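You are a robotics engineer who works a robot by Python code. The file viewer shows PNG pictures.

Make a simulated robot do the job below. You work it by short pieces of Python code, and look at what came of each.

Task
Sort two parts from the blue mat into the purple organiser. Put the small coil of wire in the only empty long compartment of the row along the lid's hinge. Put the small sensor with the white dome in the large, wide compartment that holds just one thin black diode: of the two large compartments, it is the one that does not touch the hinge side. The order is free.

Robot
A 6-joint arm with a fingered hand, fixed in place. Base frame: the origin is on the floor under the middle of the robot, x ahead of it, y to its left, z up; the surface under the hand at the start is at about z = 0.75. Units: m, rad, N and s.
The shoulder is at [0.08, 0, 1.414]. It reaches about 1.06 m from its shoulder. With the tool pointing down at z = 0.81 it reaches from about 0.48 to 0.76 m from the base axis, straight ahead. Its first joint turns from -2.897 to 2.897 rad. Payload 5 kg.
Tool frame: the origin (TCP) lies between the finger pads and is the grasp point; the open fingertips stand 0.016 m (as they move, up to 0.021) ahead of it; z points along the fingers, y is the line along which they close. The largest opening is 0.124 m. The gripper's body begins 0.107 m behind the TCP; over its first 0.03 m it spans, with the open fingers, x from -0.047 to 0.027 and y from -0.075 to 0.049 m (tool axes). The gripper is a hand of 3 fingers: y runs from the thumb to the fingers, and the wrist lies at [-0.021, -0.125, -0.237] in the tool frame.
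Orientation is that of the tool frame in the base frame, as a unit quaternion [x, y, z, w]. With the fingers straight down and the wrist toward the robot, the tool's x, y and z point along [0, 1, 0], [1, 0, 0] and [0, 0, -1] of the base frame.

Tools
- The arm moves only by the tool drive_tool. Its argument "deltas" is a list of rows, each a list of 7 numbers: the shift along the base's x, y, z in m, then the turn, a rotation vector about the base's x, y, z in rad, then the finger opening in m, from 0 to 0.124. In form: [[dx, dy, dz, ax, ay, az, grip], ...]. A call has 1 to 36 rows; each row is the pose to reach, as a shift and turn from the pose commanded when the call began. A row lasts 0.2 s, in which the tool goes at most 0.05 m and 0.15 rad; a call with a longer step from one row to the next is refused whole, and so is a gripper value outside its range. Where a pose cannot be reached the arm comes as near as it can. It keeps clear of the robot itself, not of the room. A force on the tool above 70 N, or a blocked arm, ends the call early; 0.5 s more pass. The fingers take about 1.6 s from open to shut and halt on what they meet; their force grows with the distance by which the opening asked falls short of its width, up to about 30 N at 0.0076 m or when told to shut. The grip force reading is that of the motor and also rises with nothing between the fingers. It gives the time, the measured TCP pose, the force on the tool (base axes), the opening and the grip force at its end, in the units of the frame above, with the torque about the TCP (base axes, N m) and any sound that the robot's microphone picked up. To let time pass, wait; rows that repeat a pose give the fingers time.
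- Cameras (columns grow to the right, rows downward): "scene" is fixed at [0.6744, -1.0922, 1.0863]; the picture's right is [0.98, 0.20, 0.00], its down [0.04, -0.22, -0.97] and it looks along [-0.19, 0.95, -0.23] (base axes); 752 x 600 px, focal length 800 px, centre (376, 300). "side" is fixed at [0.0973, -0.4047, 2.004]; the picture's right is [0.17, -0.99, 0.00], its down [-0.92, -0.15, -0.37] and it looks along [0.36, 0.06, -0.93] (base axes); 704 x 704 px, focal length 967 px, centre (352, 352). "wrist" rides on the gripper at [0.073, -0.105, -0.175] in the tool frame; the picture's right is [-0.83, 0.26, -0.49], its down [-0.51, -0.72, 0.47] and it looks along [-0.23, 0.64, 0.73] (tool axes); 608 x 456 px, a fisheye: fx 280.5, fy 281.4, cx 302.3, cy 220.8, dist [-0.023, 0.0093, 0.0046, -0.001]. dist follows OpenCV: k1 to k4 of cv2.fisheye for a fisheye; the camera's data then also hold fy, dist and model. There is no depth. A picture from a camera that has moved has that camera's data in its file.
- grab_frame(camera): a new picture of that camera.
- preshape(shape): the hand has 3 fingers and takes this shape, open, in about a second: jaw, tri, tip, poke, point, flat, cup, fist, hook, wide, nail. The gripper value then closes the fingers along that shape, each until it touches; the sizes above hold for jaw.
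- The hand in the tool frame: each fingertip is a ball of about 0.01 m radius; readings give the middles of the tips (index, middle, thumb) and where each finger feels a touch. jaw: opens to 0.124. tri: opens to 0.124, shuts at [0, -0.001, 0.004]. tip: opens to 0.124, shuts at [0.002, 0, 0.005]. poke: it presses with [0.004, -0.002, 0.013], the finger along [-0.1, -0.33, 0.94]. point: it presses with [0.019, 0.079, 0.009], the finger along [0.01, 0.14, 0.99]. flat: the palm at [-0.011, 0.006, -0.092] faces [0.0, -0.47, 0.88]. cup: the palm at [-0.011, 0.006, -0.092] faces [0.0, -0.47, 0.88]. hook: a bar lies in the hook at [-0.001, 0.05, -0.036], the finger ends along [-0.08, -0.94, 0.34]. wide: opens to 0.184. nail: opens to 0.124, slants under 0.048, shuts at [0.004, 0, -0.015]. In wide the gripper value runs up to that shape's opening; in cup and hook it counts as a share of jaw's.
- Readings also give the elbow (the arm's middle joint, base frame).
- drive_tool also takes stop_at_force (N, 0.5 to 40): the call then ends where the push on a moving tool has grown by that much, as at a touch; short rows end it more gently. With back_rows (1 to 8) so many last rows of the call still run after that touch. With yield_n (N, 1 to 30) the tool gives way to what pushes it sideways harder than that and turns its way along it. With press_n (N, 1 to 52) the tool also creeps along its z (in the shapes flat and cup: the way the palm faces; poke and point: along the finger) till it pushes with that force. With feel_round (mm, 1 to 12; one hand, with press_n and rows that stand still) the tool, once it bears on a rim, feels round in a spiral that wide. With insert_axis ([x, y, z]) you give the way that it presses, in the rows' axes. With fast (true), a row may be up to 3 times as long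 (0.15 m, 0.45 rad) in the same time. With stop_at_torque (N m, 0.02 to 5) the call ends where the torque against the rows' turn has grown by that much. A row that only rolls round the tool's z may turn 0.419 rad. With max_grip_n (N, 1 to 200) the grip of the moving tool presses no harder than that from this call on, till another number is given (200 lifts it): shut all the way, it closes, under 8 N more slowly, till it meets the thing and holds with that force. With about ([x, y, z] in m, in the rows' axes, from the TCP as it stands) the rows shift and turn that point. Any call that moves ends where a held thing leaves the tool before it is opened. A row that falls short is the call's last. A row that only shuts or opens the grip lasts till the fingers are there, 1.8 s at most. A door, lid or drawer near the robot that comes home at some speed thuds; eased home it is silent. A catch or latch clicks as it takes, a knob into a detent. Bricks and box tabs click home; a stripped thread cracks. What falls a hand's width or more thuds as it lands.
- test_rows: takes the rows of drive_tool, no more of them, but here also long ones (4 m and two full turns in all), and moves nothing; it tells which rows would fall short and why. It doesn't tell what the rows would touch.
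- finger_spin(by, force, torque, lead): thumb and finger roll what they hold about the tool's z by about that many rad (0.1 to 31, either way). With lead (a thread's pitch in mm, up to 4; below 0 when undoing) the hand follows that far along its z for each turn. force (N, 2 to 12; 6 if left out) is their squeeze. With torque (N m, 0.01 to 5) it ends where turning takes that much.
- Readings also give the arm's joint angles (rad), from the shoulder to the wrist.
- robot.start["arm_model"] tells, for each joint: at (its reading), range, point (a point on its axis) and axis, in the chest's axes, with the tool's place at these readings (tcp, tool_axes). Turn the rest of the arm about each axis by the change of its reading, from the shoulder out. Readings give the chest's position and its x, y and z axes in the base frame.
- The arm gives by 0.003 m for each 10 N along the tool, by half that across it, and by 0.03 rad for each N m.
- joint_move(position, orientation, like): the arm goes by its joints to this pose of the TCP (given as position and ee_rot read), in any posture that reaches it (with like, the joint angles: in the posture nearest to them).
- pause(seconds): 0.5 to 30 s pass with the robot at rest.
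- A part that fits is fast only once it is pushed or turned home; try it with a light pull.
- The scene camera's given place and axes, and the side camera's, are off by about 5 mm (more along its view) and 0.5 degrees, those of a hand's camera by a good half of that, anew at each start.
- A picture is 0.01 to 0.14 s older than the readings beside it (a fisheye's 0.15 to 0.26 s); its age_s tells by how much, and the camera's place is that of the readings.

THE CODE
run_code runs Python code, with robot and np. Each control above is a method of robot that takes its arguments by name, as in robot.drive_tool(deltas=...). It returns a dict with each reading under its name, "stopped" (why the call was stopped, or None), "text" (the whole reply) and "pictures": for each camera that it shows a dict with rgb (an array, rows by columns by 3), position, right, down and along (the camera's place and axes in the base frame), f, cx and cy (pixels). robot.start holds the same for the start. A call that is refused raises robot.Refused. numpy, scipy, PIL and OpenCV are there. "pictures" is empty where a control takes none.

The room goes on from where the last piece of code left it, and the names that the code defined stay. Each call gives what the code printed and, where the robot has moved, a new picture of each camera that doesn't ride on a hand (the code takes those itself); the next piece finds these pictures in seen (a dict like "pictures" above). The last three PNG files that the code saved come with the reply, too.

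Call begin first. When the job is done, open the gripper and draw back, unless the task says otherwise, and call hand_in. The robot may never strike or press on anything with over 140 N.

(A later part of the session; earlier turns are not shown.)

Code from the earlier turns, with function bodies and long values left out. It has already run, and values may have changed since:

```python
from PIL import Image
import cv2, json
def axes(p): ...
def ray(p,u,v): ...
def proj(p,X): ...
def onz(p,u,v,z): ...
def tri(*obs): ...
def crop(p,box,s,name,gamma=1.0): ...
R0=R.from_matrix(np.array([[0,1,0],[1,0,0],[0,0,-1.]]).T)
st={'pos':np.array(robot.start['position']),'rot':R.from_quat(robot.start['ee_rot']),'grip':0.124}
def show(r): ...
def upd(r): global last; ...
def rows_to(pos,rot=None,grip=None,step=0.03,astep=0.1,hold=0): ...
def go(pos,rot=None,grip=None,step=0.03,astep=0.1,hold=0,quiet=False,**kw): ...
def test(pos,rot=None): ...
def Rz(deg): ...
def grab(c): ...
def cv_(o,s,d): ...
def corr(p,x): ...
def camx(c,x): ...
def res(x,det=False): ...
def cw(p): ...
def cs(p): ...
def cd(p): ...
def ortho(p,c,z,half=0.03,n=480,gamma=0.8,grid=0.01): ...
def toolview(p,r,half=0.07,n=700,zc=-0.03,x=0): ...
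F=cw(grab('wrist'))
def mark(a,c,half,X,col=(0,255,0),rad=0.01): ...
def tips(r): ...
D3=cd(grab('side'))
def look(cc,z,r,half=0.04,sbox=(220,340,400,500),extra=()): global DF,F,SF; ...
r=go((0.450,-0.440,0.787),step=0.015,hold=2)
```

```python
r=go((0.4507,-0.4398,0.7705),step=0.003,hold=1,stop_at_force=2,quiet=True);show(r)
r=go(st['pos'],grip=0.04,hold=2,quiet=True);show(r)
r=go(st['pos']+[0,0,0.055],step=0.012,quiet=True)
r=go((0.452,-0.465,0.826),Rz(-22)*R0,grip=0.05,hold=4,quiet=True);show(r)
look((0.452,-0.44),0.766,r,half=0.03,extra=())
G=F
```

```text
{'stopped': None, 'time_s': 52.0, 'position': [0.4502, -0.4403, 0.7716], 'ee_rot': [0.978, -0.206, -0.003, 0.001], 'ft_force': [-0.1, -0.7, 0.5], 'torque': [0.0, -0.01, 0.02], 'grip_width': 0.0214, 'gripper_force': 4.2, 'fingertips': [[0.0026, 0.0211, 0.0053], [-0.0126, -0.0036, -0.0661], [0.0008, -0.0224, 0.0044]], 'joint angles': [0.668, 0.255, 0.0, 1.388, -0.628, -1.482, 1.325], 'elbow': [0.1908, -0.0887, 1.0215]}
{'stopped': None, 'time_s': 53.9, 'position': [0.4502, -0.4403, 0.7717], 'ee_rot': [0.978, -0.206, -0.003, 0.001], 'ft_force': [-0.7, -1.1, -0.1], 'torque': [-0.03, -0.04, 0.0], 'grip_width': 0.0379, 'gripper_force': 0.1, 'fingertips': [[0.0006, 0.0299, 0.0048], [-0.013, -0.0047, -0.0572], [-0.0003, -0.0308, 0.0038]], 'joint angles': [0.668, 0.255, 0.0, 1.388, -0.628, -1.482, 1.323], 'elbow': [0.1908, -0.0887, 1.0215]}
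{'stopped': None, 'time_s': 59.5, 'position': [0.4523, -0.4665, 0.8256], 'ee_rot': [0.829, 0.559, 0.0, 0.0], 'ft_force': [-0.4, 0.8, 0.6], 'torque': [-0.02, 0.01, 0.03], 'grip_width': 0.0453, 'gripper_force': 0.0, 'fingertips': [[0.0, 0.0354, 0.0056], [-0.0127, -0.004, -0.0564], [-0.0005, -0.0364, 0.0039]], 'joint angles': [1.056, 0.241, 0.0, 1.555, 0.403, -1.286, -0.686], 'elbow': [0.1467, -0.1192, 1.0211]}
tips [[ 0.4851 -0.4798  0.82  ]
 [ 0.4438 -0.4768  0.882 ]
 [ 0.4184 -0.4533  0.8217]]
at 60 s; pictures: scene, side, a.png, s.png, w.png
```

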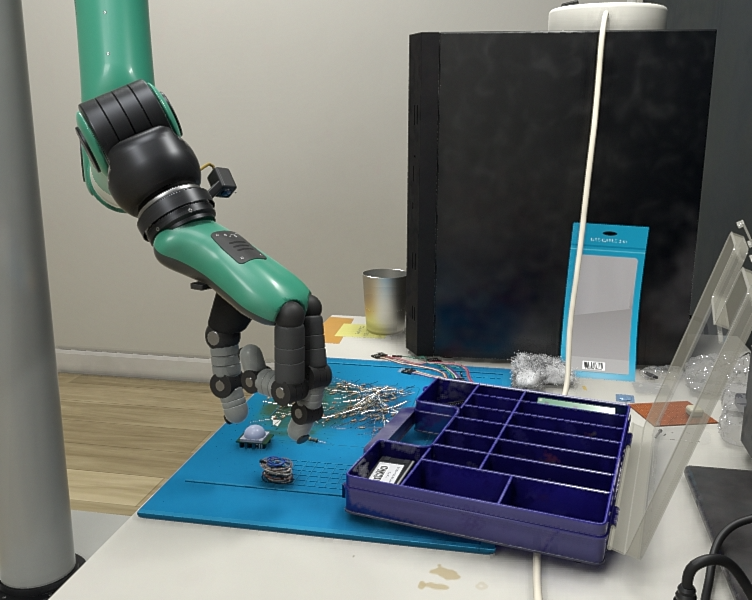

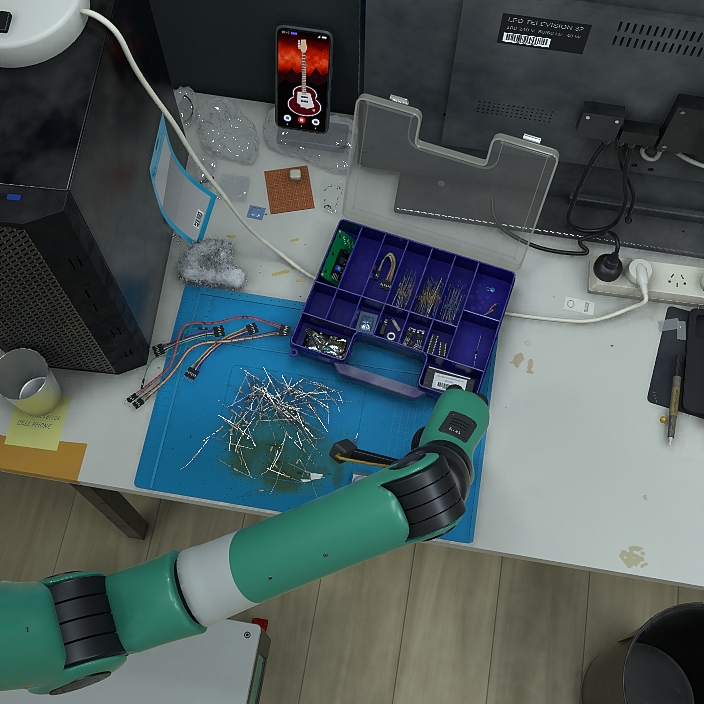

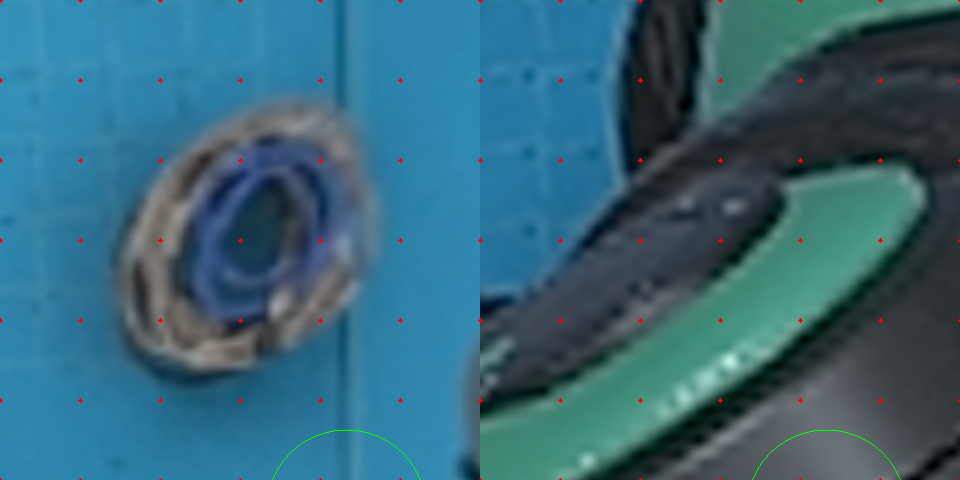

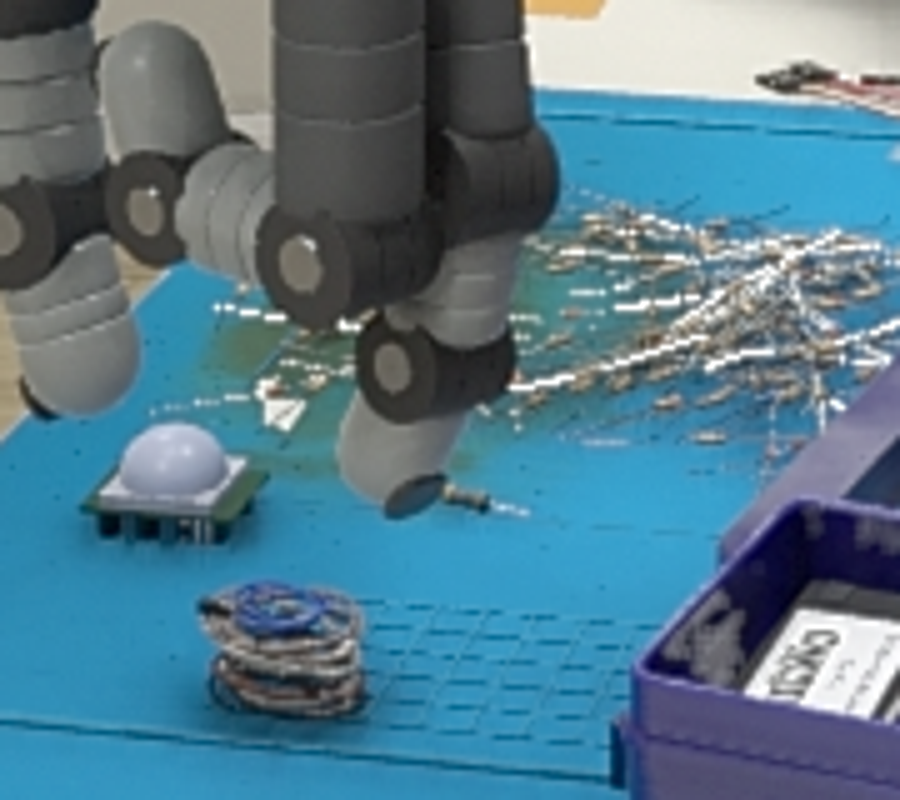

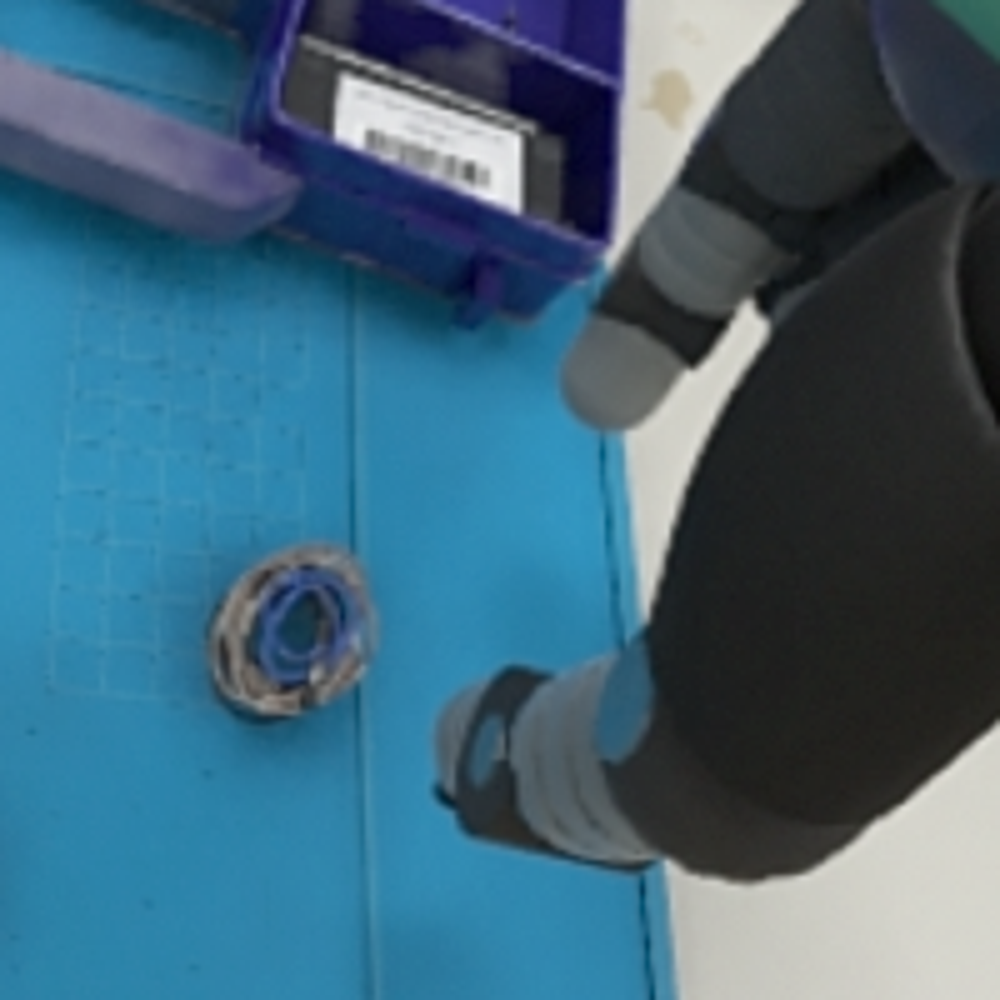

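```python
r=go((0.5215,-0.548,0.835),Rz(-22)*R0,hold=4,quiet=True);show(r)
G2=cw(grab('wrist'));print(G2['position'])
cc=(0.452,-0.441)
a=ortho(G2,cc,0.764,half=0.025,n=700,grid=0.005)
b=ortho(G,cc,0.764,half=0.025,n=700,grid=0.005)
raw=ortho(G2,cc,0.764,half=0.025,n=500,grid=1,gamma=1).astype(float)
m=((raw[...,0]/(raw[...,2]+1))>0.55).astype(np.uint8)
m[:5,:5]=0
cn,_=cv2.findContours(m,cv2.RETR_EXTERNAL,cv2.CHAIN_APPROX_NONE)
pts=np.vstack([c[:,0] for c in cn if len(c)>30]);h=cv2.convexHull(pts)
mm=np.zeros_like(m);cv2.fillPoly(mm,[h],1);yy,xx=np.nonzero(mm)
P=np.stack([cc[0]+0.025-(yy+.5)*1e-4,cc[1]+0.025-(xx+.5)*1e-4],1)
w,v=np.linalg.eigh(np.cov(P.T));print(P.mean(0),4*np.sqrt(w),np.degrees(np.arctan(v[1,1]/v[0,1])))
cv2.polylines(a,[(h*1.4).astype(np.int32)],True,(0,255,0),1)
Image.fromarray(np.hstack([a,b])).save('a.png')
```

```text
{'stopped': None, 'time_s': 61.2, 'position': [0.5218, -0.5487, 0.8361], 'ee_rot': [0.829, 0.559, 0.0, 0.0], 'ft_force': [0.9, 0.9, 0.4], 'torque': [-0.03, -0.02, -0.01], 'grip_width': 0.0459, 'gripper_force': 0.0, 'fingertips': [[0.0, 0.0354, 0.0056], [-0.0127, -0.004, -0.0564], [-0.0005, -0.0364, 0.0039]], 'joint angles': [1.023, 0.518, 0.0, 1.159, 0.403, -1.166, -0.702], 'elbow': [0.2055, -0.207, 1.0733]}
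[ 0.4496 -0.4398  1.0103]
[ 0.4509 -0.4422] [0.0278 0.0355] -31.447367731821185
at 61 s; pictures: scene, side, a.png
```

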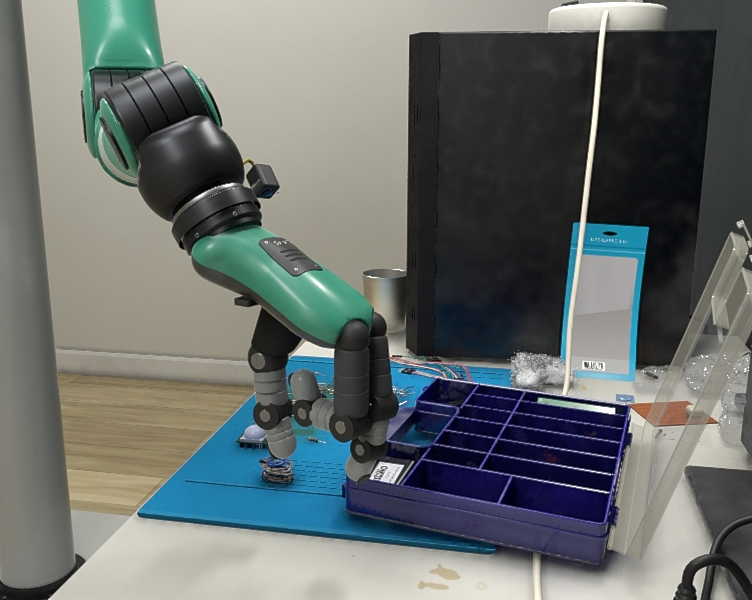

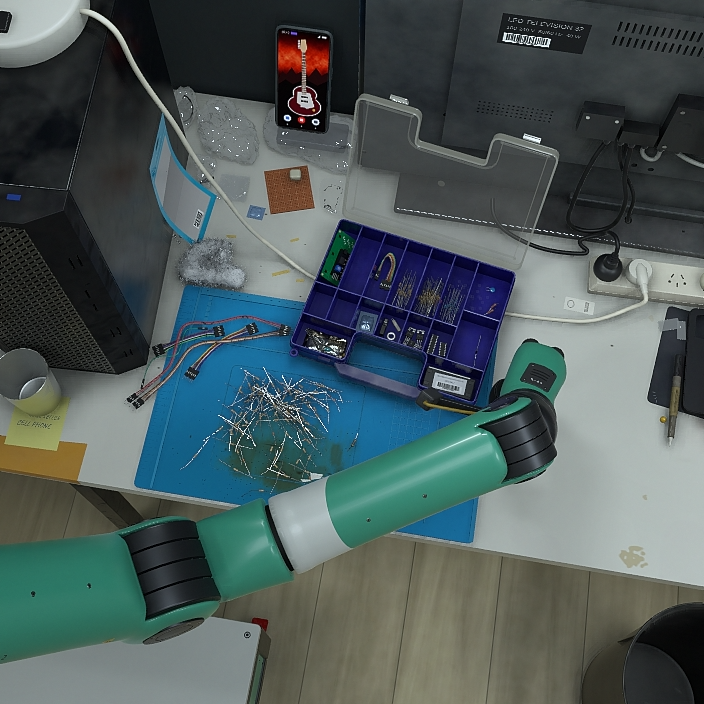

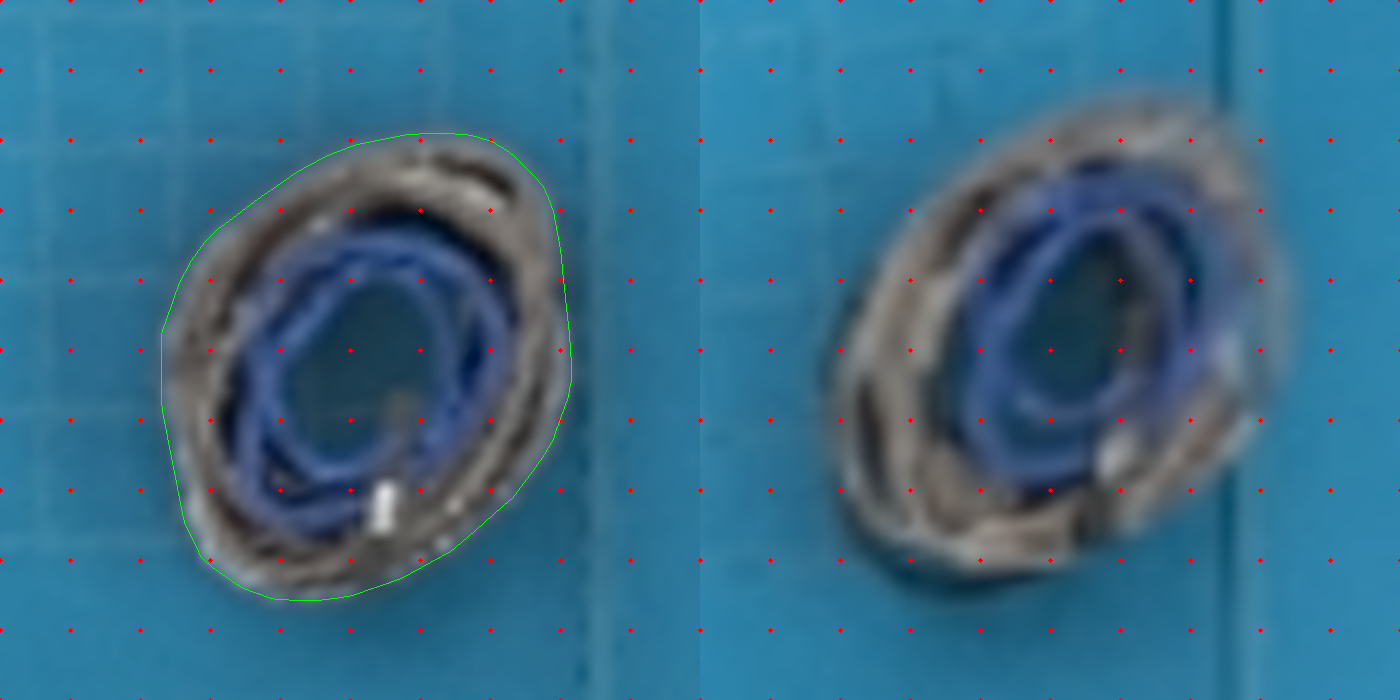

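```python
Tc=np.array([0.4515,-0.4432]);Rc=Rz(-33.5)*R0
r=go((*Tc,0.835),Rc,grip=0.05,hold=1,quiet=True)
r=go((*Tc,0.795),Rc,step=0.012,hold=3,quiet=True);show(r)
Fq=cw(grab('wrist'))
a=ortho(Fq,(0.452,-0.441),0.764,half=0.04)
for X in tips(r)[[0,2]]: mark(a,(0.452,-0.441),0.04,X)
b=ortho(G2,(0.452,-0.441),0.764,half=0.04)
for X in tips(r)[[0,2]]: mark(b,(0.452,-0.441),0.04,X)
Image.fromarray(np.hstack([a,b])).save('a.png')
```

```text
{'stopped': None, 'time_s': 64.1, 'position': [0.4517, -0.4434, 0.7932], 'ee_rot': [0.882, 0.472, 0.0, 0.002], 'ft_force': [0.4, -0.3, 0.1], 'torque': [0.01, 0.01, 0.04], 'grip_width': 0.0459, 'gripper_force': 0.1, 'fingertips': [[0.0, 0.0354, 0.0056], [-0.0127, -0.004, -0.0564], [-0.0005, -0.0364, 0.0039]], 'joint angles': [0.991, 0.14, 0.0, 1.599, 0.264, -1.141, -0.44], 'elbow': [0.132, -0.0815, 1.0105]}
at 64 s; pictures: scene, side, a.png
```

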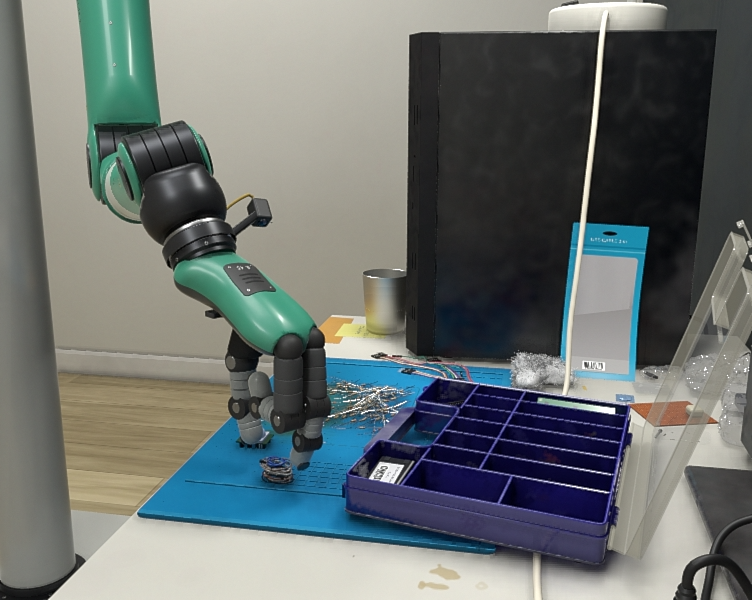

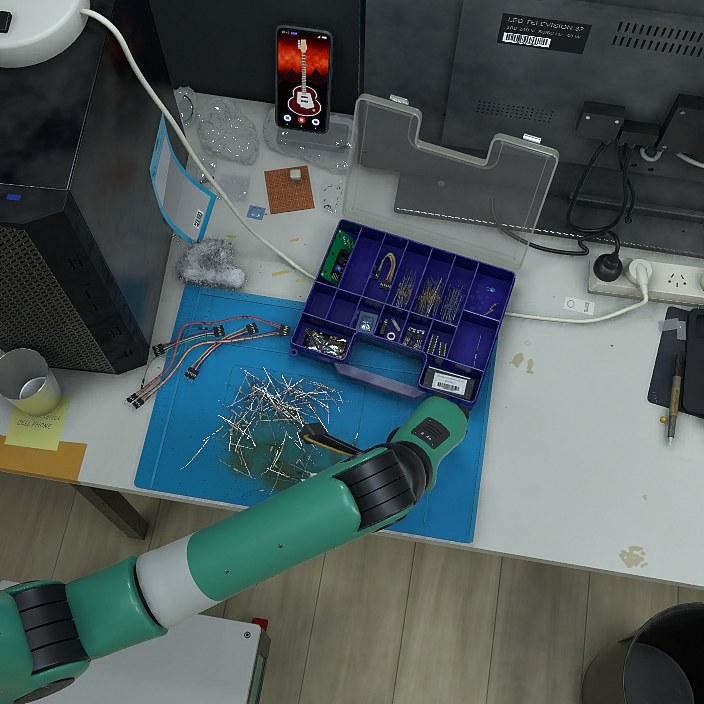

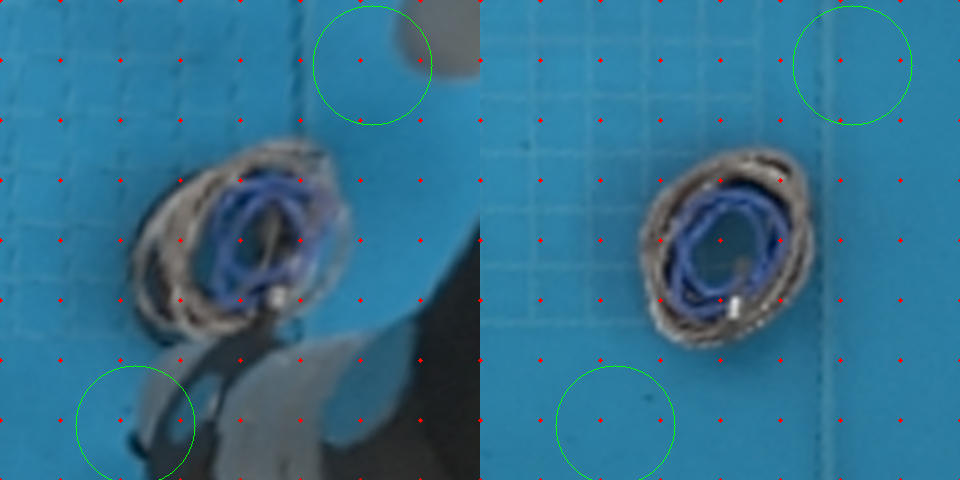

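```python
r=go((*Tc,0.777),step=0.005,hold=1,quiet=True,stop_at_force=2.5);show(r)
r=go((*Tc,0.7712),step=0.002,hold=2,quiet=True,stop_at_force=2.5);show(r);print(r.get('touch'))
r=go(st['pos'],grip=0.0,hold=3,max_grip_n=4)
look((0.452,-0.441),0.764,r,extra=(G2,))
```

```text
{'stopped': None, 'time_s': 65.5, 'position': [0.4507, -0.4434, 0.7774], 'ee_rot': [0.882, 0.472, 0.0, 0.002], 'ft_force': [-0.6, -0.4, 0.2], 'torque': [0.02, -0.01, -0.02], 'grip_width': 0.0459, 'gripper_force': 0.1, 'fingertips': [[0.0, 0.0354, 0.0056], [-0.0127, -0.004, -0.0564], [-0.0005, -0.0364, 0.0039]], 'joint angles': [0.995, 0.138, 0.0, 1.557, 0.269, -1.101, -0.454], 'elbow': [0.132, -0.0815, 1.0105]}
{'stopped': None, 'time_s': 66.9, 'position': [0.451, -0.4426, 0.7693], 'ee_rot': [0.882, 0.472, 0.0, 0.002], 'ft_force': [-0.1, -0.7, -0.8], 'torque': [0.02, -0.03, -0.03], 'grip_width': 0.0457, 'gripper_force': 0.2, 'fingertips': [[0.0, 0.0354, 0.0056], [-0.0127, -0.004, -0.0564], [-0.0005, -0.0364, 0.0039]], 'joint angles': [0.993, 0.14, 0.0, 1.539, 0.271, -1.082, -0.459], 'elbow': [0.132, -0.0815, 1.0105]}
None
time_s: 69.3
position: [0.4509, -0.4424, 0.7692]
ee_rot: [0.882, 0.472, 0.0, 0.002]
ft_force: [0.8, -0.3, -0.4]
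mean force: [0.12, -0.9, 0.0]
torque: [-0.02, 0.01, -0.02]
grip_width: 0.0295
gripper_force: 3.3
shape: tip
fingertips: [[0.0009, 0.0277, 0.0047], [-0.0133, -0.0044, -0.0635], [-0.0004, -0.0151, 0.0036]]
touch: [[0.0046, 0.0211, 0.0054], -, [0.0053, -0.0059, 0.0038]]
joint angles: [0.993, 0.14, 0.0, 1.539, 0.271, -1.084, -0.459]
elbow: [0.132, -0.0815, 1.0105]
joints allow a turn about the tool's z of: [2.793, -1.92]
chest position: [0.0004, -0.001, 1.4137]
chest axes: [[1.0, 0.0, 0.0], [0.0, 1.0, 0.0], [0.0, 0.0, 1.0]]
tips [[ 0.4745 -0.457   0.7646]
 [ 0.4397 -0.4508  0.8327]
 [ 0.4381 -0.4344  0.7655]]
at 69 s; pictures: scene, side, a.png, s.png, w.png
```

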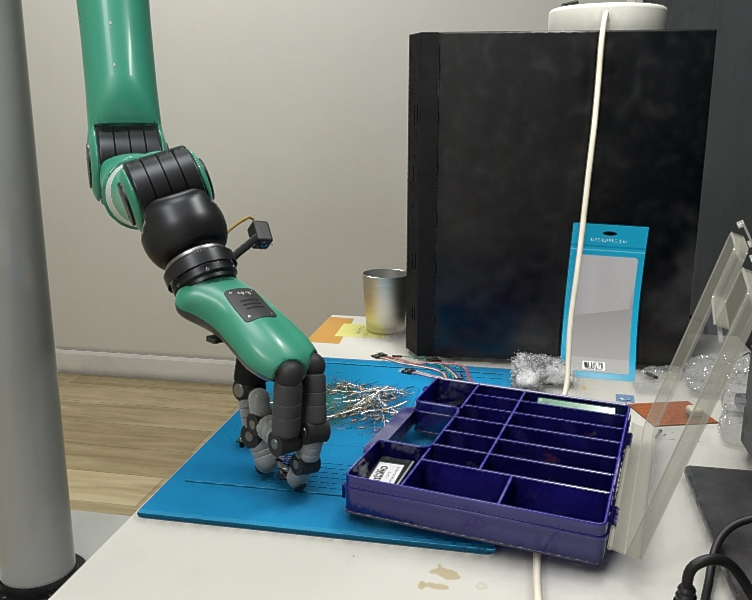

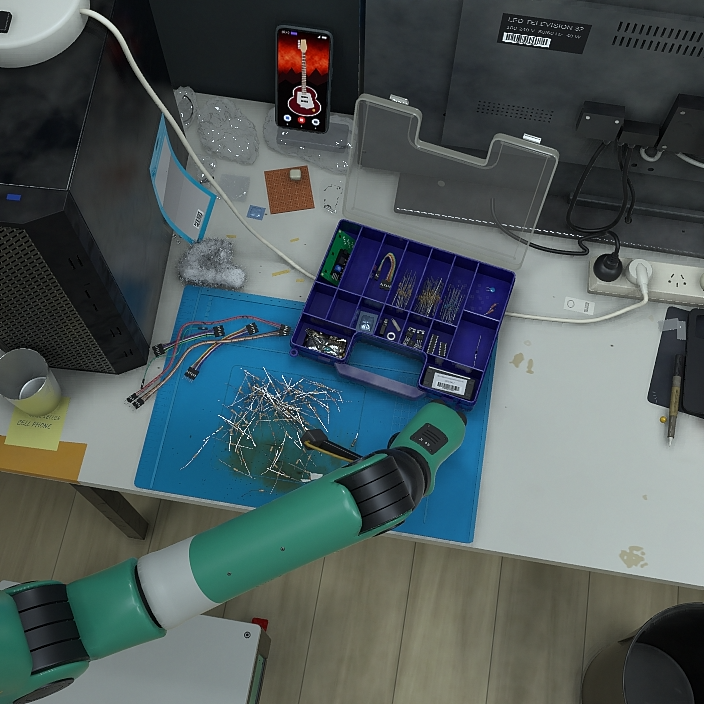

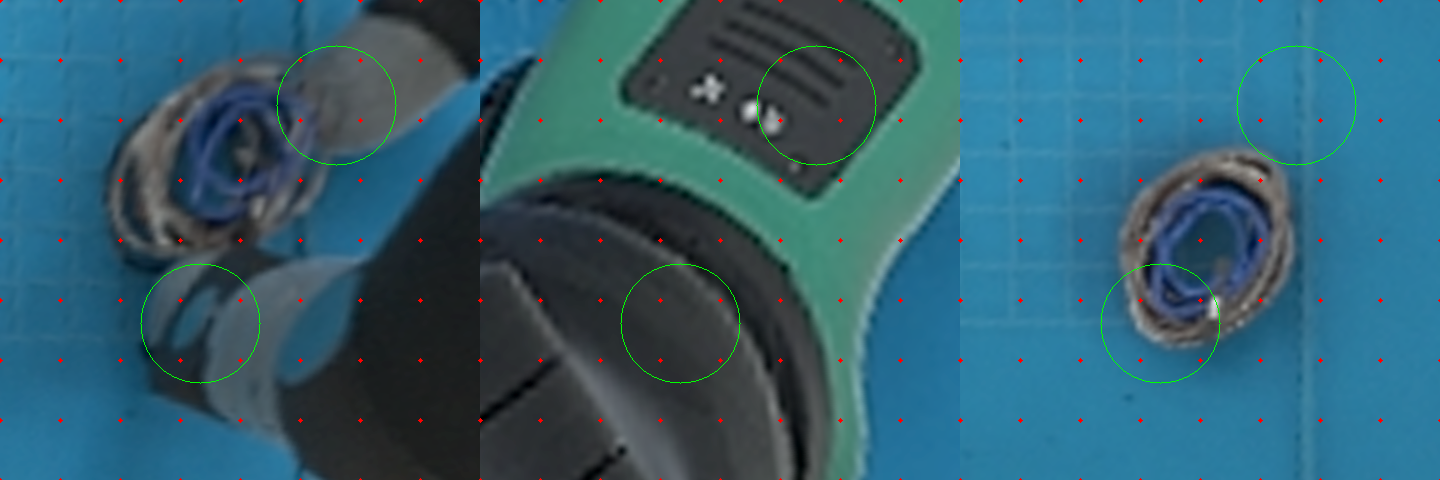

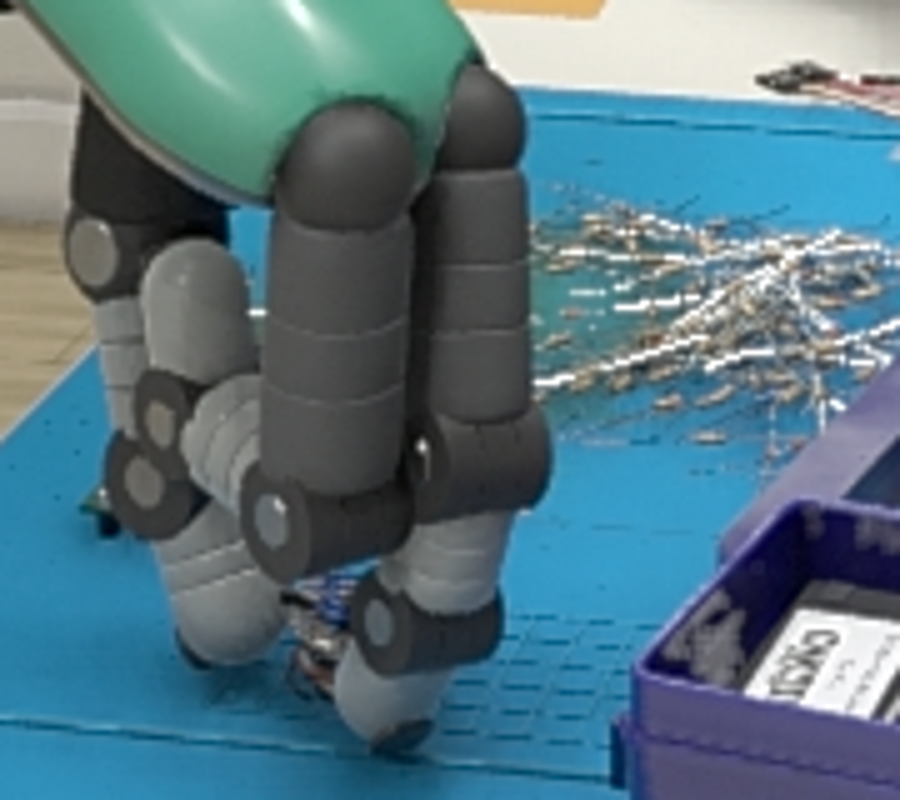

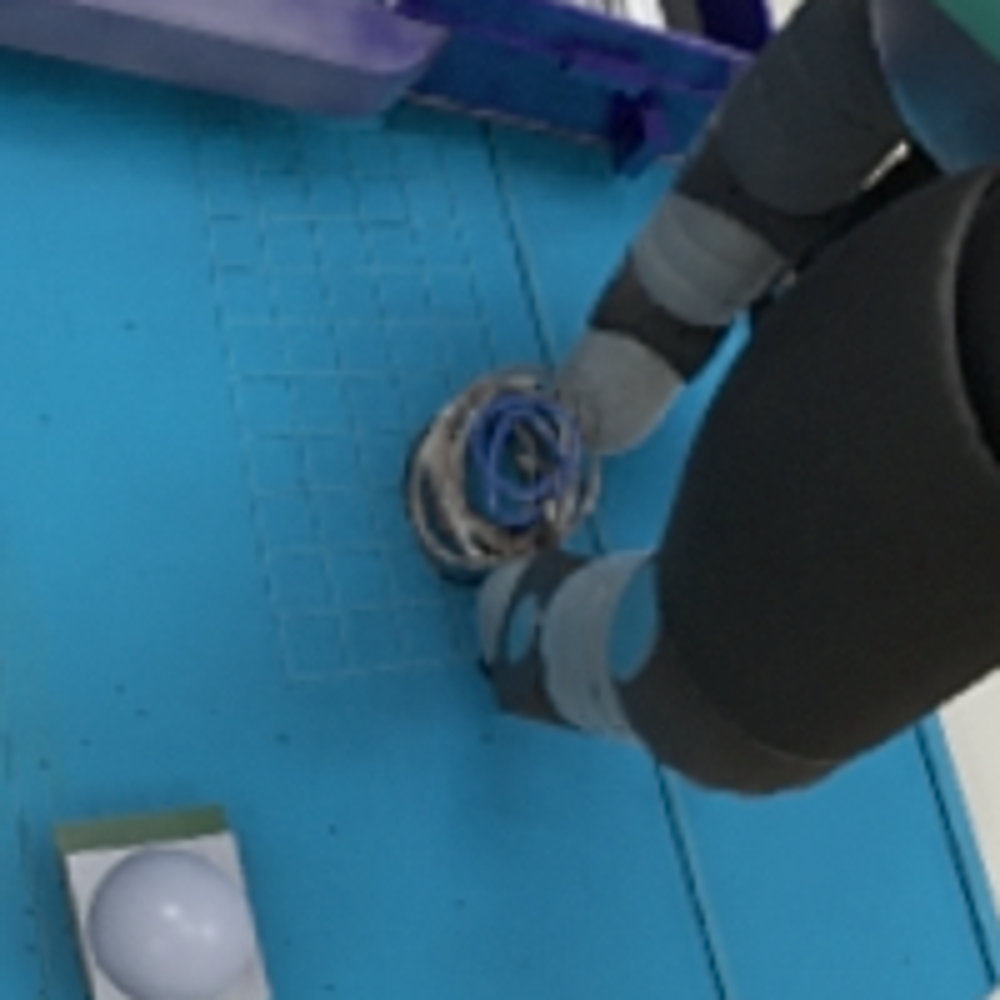

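```python
r=go(st['pos']+[0,0,0.002],grip=0.05,hold=2,quiet=True);show(r)
r=go(st['pos']+[0,0,0.06],step=0.015,quiet=True)
def nadir(c,yaw=-22,z=0.836):
    Rm=(Rz(yaw)*R0).as_matrix();off=Rm@np.array([0.073,-0.105,0])
    return go((c[0]-off[0],c[1]-off[1],z),Rz(yaw)*R0,hold=4,quiet=True)
def fitcoil(G2,cc,z=0.764):
    a=ortho(G2,cc,z,half=0.025,n=700,grid=0.005)
    raw=ortho(G2,cc,z,half=0.025,n=500,grid=1,gamma=1).astype(float)
    m=((raw[...,0]/(raw[...,2]+1))>0.55).astype(np.uint8);m[:5,:5]=0
    cn,_=cv2.findContours(m,cv2.RETR_EXTERNAL,cv2.CHAIN_APPROX_NONE)
    pts=np.vstack([c[:,0] for c in cn if len(c)>30]);h=cv2.convexHull(pts)
    mm=np.zeros_like(m);cv2.fillPoly(mm,[h],1);yy,xx=np.nonzero(mm)
    P=np.stack([cc[0]+0.025-(yy+.5)*1e-4,cc[1]+0.025-(xx+.5)*1e-4],1)
    w,v=np.linalg.eigh(np.cov(P.T));ang=np.degrees(np.arctan(v[1,1]/v[0,1]));print(P.mean(0),4*np.sqrt(w),ang)
    cv2.polylines(a,[(h*1.4).astype(np.int32)],True,(0,255,0),1)
    Image.fromarray(a).save('a.png');return P.mean(0),ang
r=nadir((0.464,-0.437));show(r)
G3=cw(grab('wrist'));c3,a3=fitcoil(G3,(0.464,-0.437))
```

```text
{'stopped': None, 'time_s': 70.4, 'position': [0.4516, -0.4437, 0.7726], 'ee_rot': [0.882, 0.472, 0.0, 0.002], 'ft_force': [-0.7, -0.3, -0.1], 'torque': [-0.01, 0.0, 0.01], 'grip_width': 0.0518, 'gripper_force': 0.0, 'fingertips': [[-0.0004, 0.0394, 0.0046], [-0.0129, -0.0049, -0.0591], [0.0001, -0.033, 0.0038]], 'joint angles': [0.993, 0.14, 0.0, 1.543, 0.271, -1.087, -0.457], 'elbow': [0.132, -0.0815, 1.0105]}
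{'stopped': None, 'time_s': 73.6, 'position': [0.535, -0.5434, 0.8368], 'ee_rot': [0.829, 0.559, -0.003, -0.002], 'ft_force': [0.2, -0.3, 0.8], 'torque': [-0.01, 0.04, 0.02], 'grip_width': 0.0495, 'gripper_force': 0.1, 'fingertips': [[0.0, 0.0346, 0.0046], [-0.013, -0.005, -0.0565], [0.0, -0.0357, 0.0041]], 'joint angles': [0.998, 0.532, 0.0, 1.141, 0.384, -1.157, -0.677], 'elbow': [0.2107, -0.2048, 1.0763]}
[ 0.4643 -0.4372] [0.0278 0.0355] -33.16561371591949
at 74 s; pictures: scene, side, a.png
```

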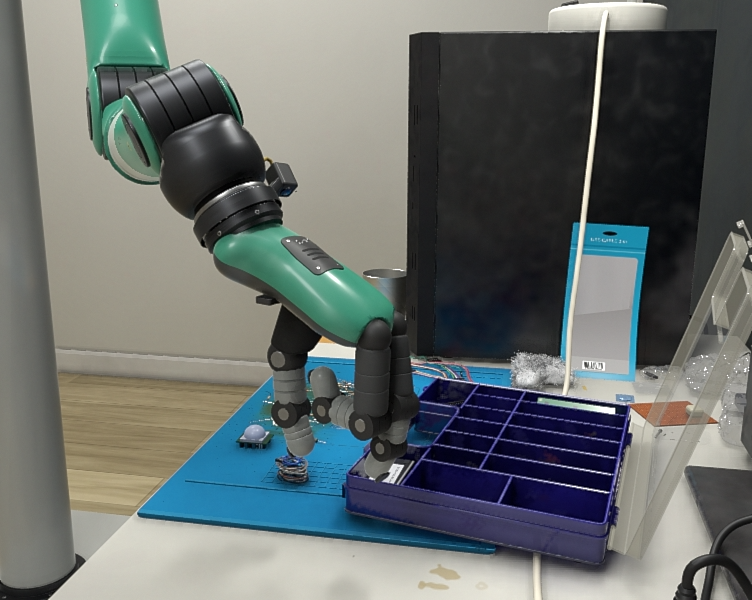

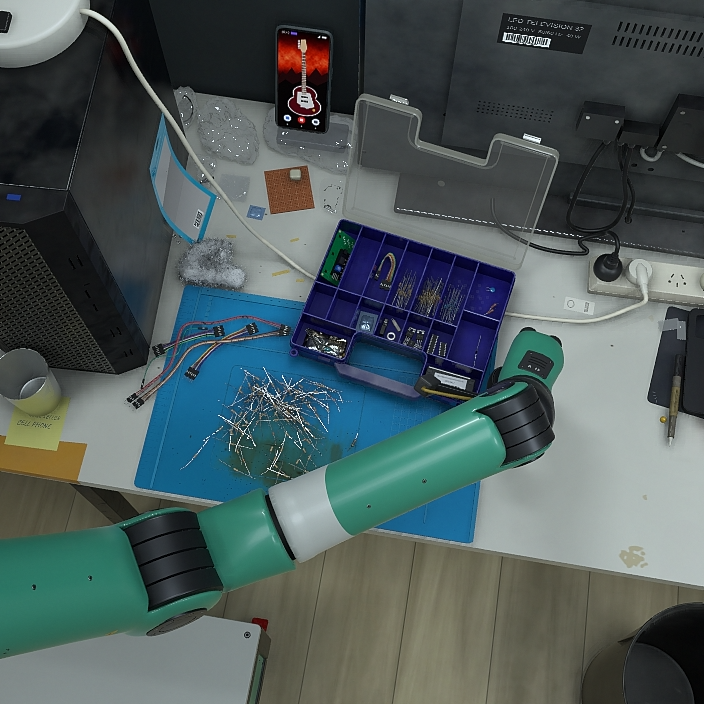

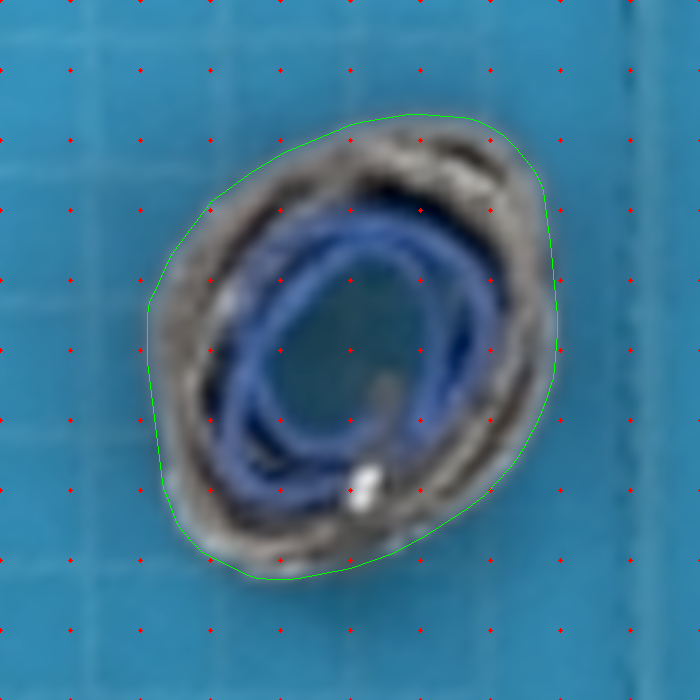

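```python
Tc=np.array([0.4650,-0.4378]);Rc=Rz(-34.5)*R0
r=go((*Tc,0.835),Rc,grip=0.046,hold=1,quiet=True)
r=go((*Tc,0.795),Rc,step=0.012,hold=3,quiet=True);show(r)
r=go((*Tc,0.778),step=0.005,hold=2,quiet=True,stop_at_force=2.5);show(r)
r=go((*Tc,0.773),step=0.002,hold=2,quiet=True,stop_at_force=2.5);show(r);print(r.get('touch'))
r=go(st['pos'],grip=0.040,hold=3,max_grip_n=3)
look((0.464,-0.437),0.764,r,extra=(G3,))
```

```text
{'stopped': None, 'time_s': 76.7, 'position': [0.4649, -0.4387, 0.7929], 'ee_rot': [0.886, 0.464, -0.002, -0.003], 'ft_force': [0.5, 0.3, 0.4], 'torque': [0.0, 0.03, -0.01], 'grip_width': 0.045, 'gripper_force': 0.3, 'fingertips': [[0.0014, 0.033, 0.0048], [-0.013, -0.005, -0.0565], [0.0003, -0.0343, 0.0037]], 'joint angles': [0.958, 0.152, 0.0, 1.585, 0.229, -1.138, -0.384], 'elbow': [0.1379, -0.0842, 1.0108]}
{'stopped': None, 'time_s': 77.9, 'position': [0.4641, -0.4387, 0.7786], 'ee_rot': [0.886, 0.464, -0.002, -0.003], 'ft_force': [0.1, -0.1, 0.3], 'torque': [-0.02, 0.02, -0.01], 'grip_width': 0.045, 'gripper_force': 0.1, 'fingertips': [[0.0014, 0.033, 0.0048], [-0.013, -0.005, -0.0565], [0.0003, -0.0343, 0.0037]], 'joint angles': [0.956, 0.15, 0.0, 1.548, 0.232, -1.098, -0.393], 'elbow': [0.136, -0.0824, 1.0129]}
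{'stopped': None, 'time_s': 79.1, 'position': [0.4651, -0.4376, 0.7736], 'ee_rot': [0.886, 0.464, -0.002, -0.003], 'ft_force': [-0.3, 0.2, 0.0], 'torque': [-0.01, 0.0, 0.0], 'grip_width': 0.045, 'gripper_force': 0.1, 'fingertips': [[0.0014, 0.033, 0.0048], [-0.013, -0.005, -0.0565], [0.0003, -0.0343, 0.0037]], 'joint angles': [0.955, 0.148, 0.0, 1.538, 0.232, -1.086, -0.394], 'elbow': [0.1382, -0.083, 1.008]}
None
time_s: 80.3
position: [0.4651, -0.4376, 0.7736]
ee_rot: [0.886, 0.464, -0.002, -0.003]
ft_force: [0.4, -0.5, -0.4]
mean force: [-0.12, -0.33, -0.25]
torque: [-0.01, -0.04, -0.03]
grip_width: 0.0404
gripper_force: 0.1
shape: tip
fingertips: [[0.0012, 0.03, 0.0041], [-0.0135, -0.0043, -0.0566], [-0.0001, -0.0313, 0.0041]]
joint angles: [0.955, 0.148, 0.0, 1.538, 0.232, -1.086, -0.394]
elbow: [0.1382, -0.083, 1.008]
joints allow a turn about the tool's z of: [2.618, -1.92]
chest position: [0.0004, -0.001, 1.4137]
chest axes: [[1.0, 0.0, 0.0], [0.0, 1.0, 0.0], [0.0, 0.0, 1.0]]
tips [[ 0.4904 -0.4537  0.7693]
 [ 0.4542 -0.4464  0.8302]
 [ 0.4393 -0.4198  0.7697]]
at 80 s; pictures: scene, side, a.png, s.png, w.png
```

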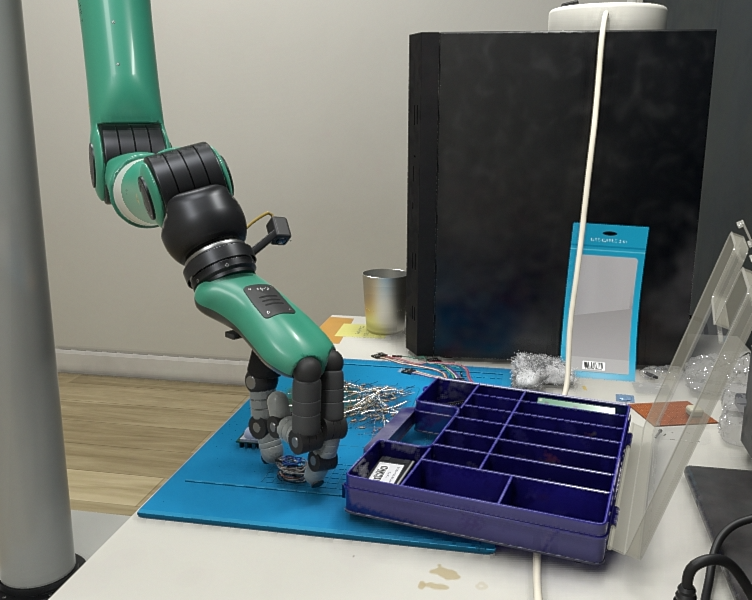

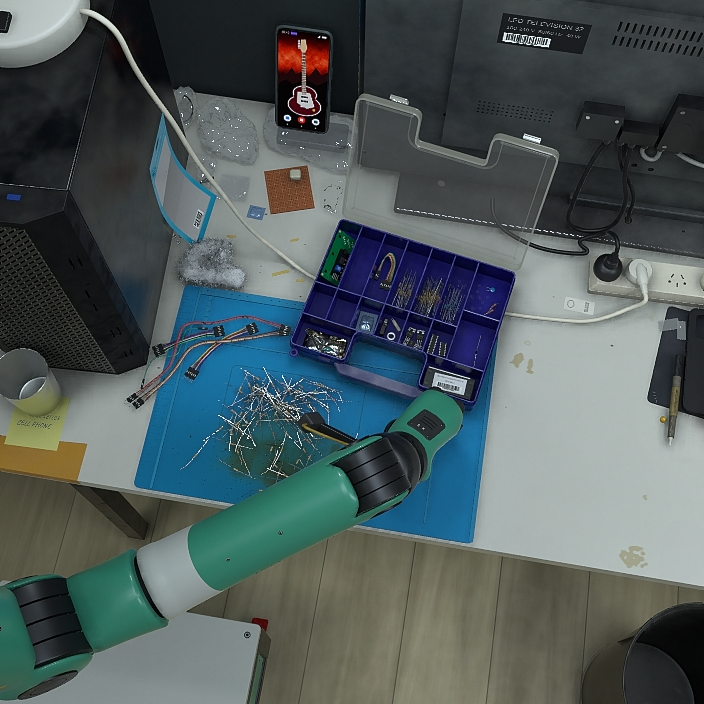

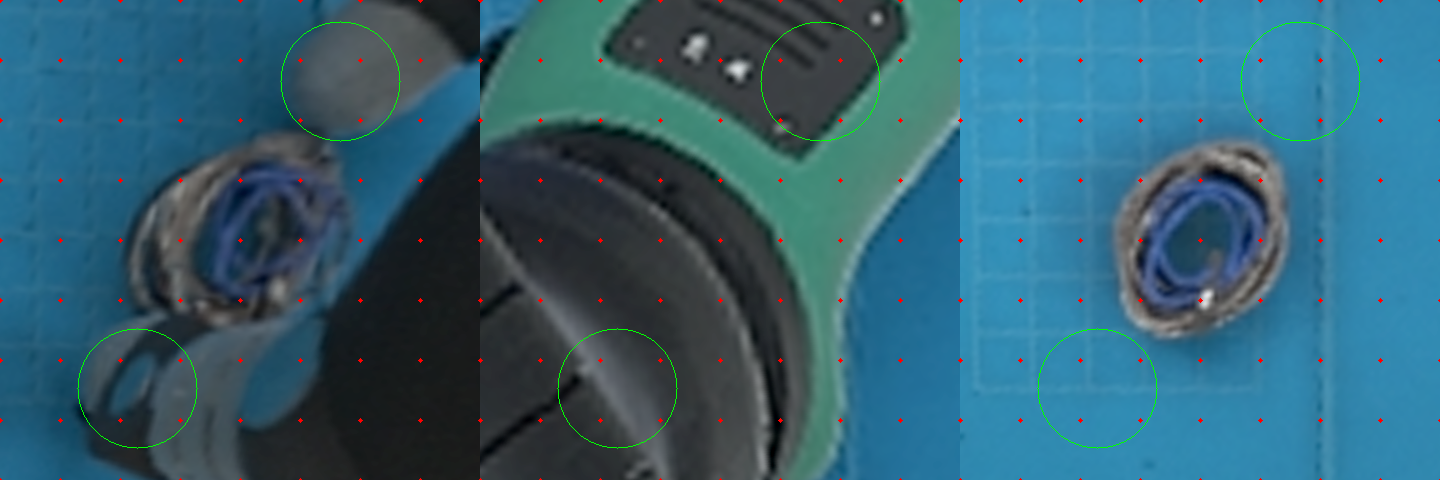

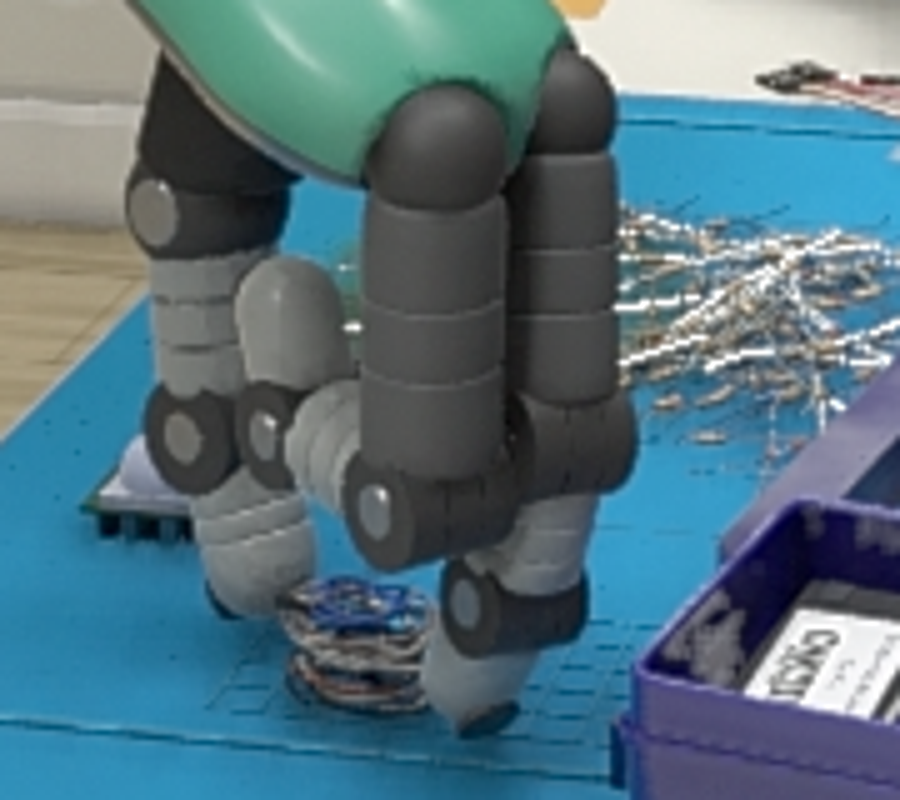

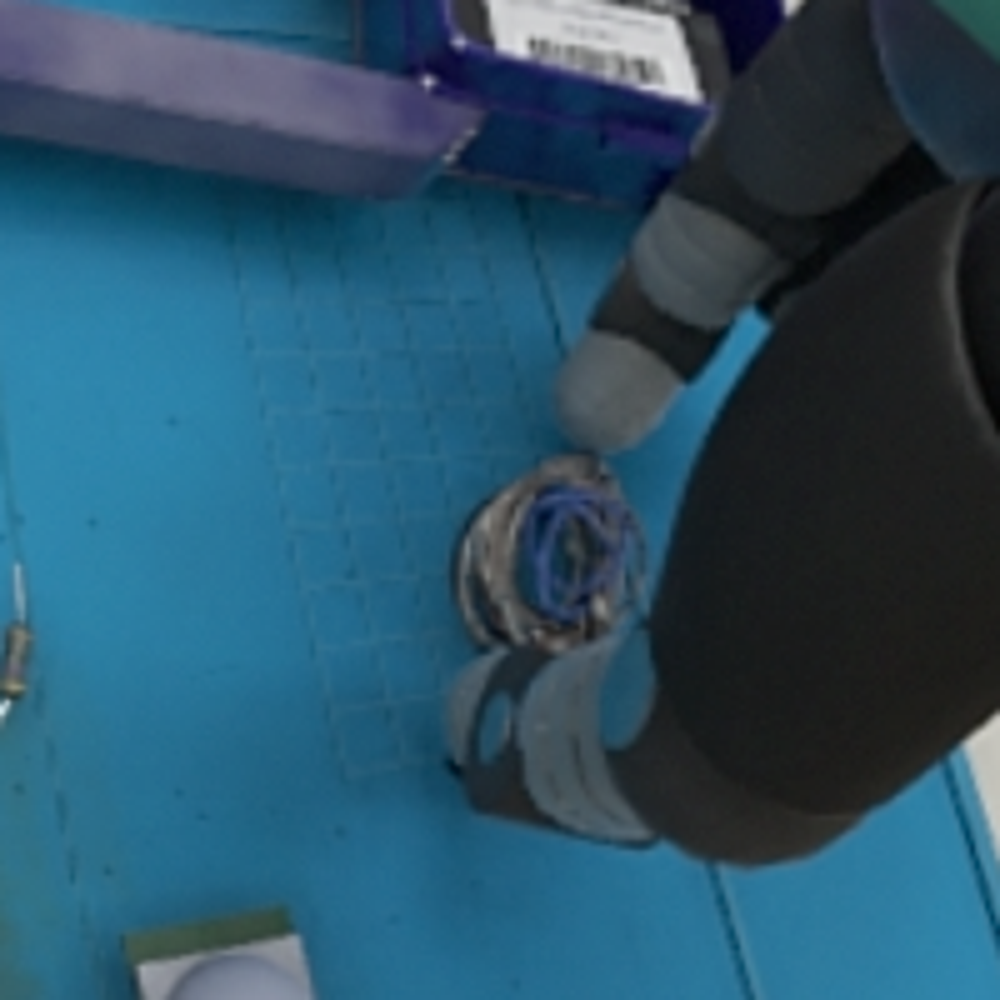

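```python
r=go(st['pos']+[0,0,-0.0018],hold=2,quiet=True);show(r);print(r.get('touch'))
for g in (0.0365,0.033):
    r=go(st['pos'],grip=g,hold=3,quiet=True,max_grip_n=3);show(r);print(r.get('touch'))
look((0.464,-0.437),0.764,r,extra=(G3,))
```

```text
{'stopped': None, 'time_s': 81.0, 'position': [0.4661, -0.4364, 0.7715], 'ee_rot': [0.886, 0.464, -0.002, -0.003], 'ft_force': [-0.3, -0.3, -0.3], 'torque': [0.03, 0.01, -0.03], 'grip_width': 0.0404, 'gripper_force': 0.1, 'fingertips': [[0.0012, 0.03, 0.0041], [-0.0135, -0.0043, -0.0566], [-0.0001, -0.0313, 0.0041]], 'joint angles': [0.955, 0.148, 0.0, 1.531, 0.234, -1.08, -0.396], 'elbow': [0.1382, -0.083, 1.008]}
None
{'stopped': None, 'time_s': 82.3, 'position': [0.4661, -0.4364, 0.7715], 'ee_rot': [0.886, 0.464, -0.002, -0.003], 'ft_force': [-0.4, -0.4, 0.5], 'torque': [0.01, 0.02, -0.02], 'grip_width': 0.0354, 'gripper_force': 0.1, 'fingertips': [[0.0005, 0.0278, 0.0049], [-0.0135, -0.0043, -0.0566], [0.0, -0.0282, 0.0027]], 'joint angles': [0.955, 0.148, 0.0, 1.531, 0.234, -1.08, -0.396], 'elbow': [0.1382, -0.083, 1.008]}
None
{'stopped': None, 'time_s': 83.5, 'position': [0.4661, -0.4364, 0.7715], 'ee_rot': [0.886, 0.464, -0.002, -0.003], 'ft_force': [-0.7, -0.1, 0.2], 'torque': [-0.02, -0.01, 0.0], 'grip_width': 0.0337, 'gripper_force': 0.0, 'fingertips': [[0.001, 0.0273, 0.0049], [-0.011, -0.0035, -0.0571], [-0.0003, -0.0284, 0.0038]], 'joint angles': [0.955, 0.148, 0.0, 1.531, 0.232, -1.08, -0.396], 'elbow': [0.1382, -0.083, 1.008]}
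[[-0.0017, 0.0187, 0.0051], None, [0.0012, -0.0172, 0.0036]]
tips [[ 0.4891 -0.4511  0.7664]
 [ 0.4573 -0.4436  0.8286]
 [ 0.4426 -0.4205  0.7679]]
at 83 s; pictures: scene, side, a.png, s.png, w.png
```

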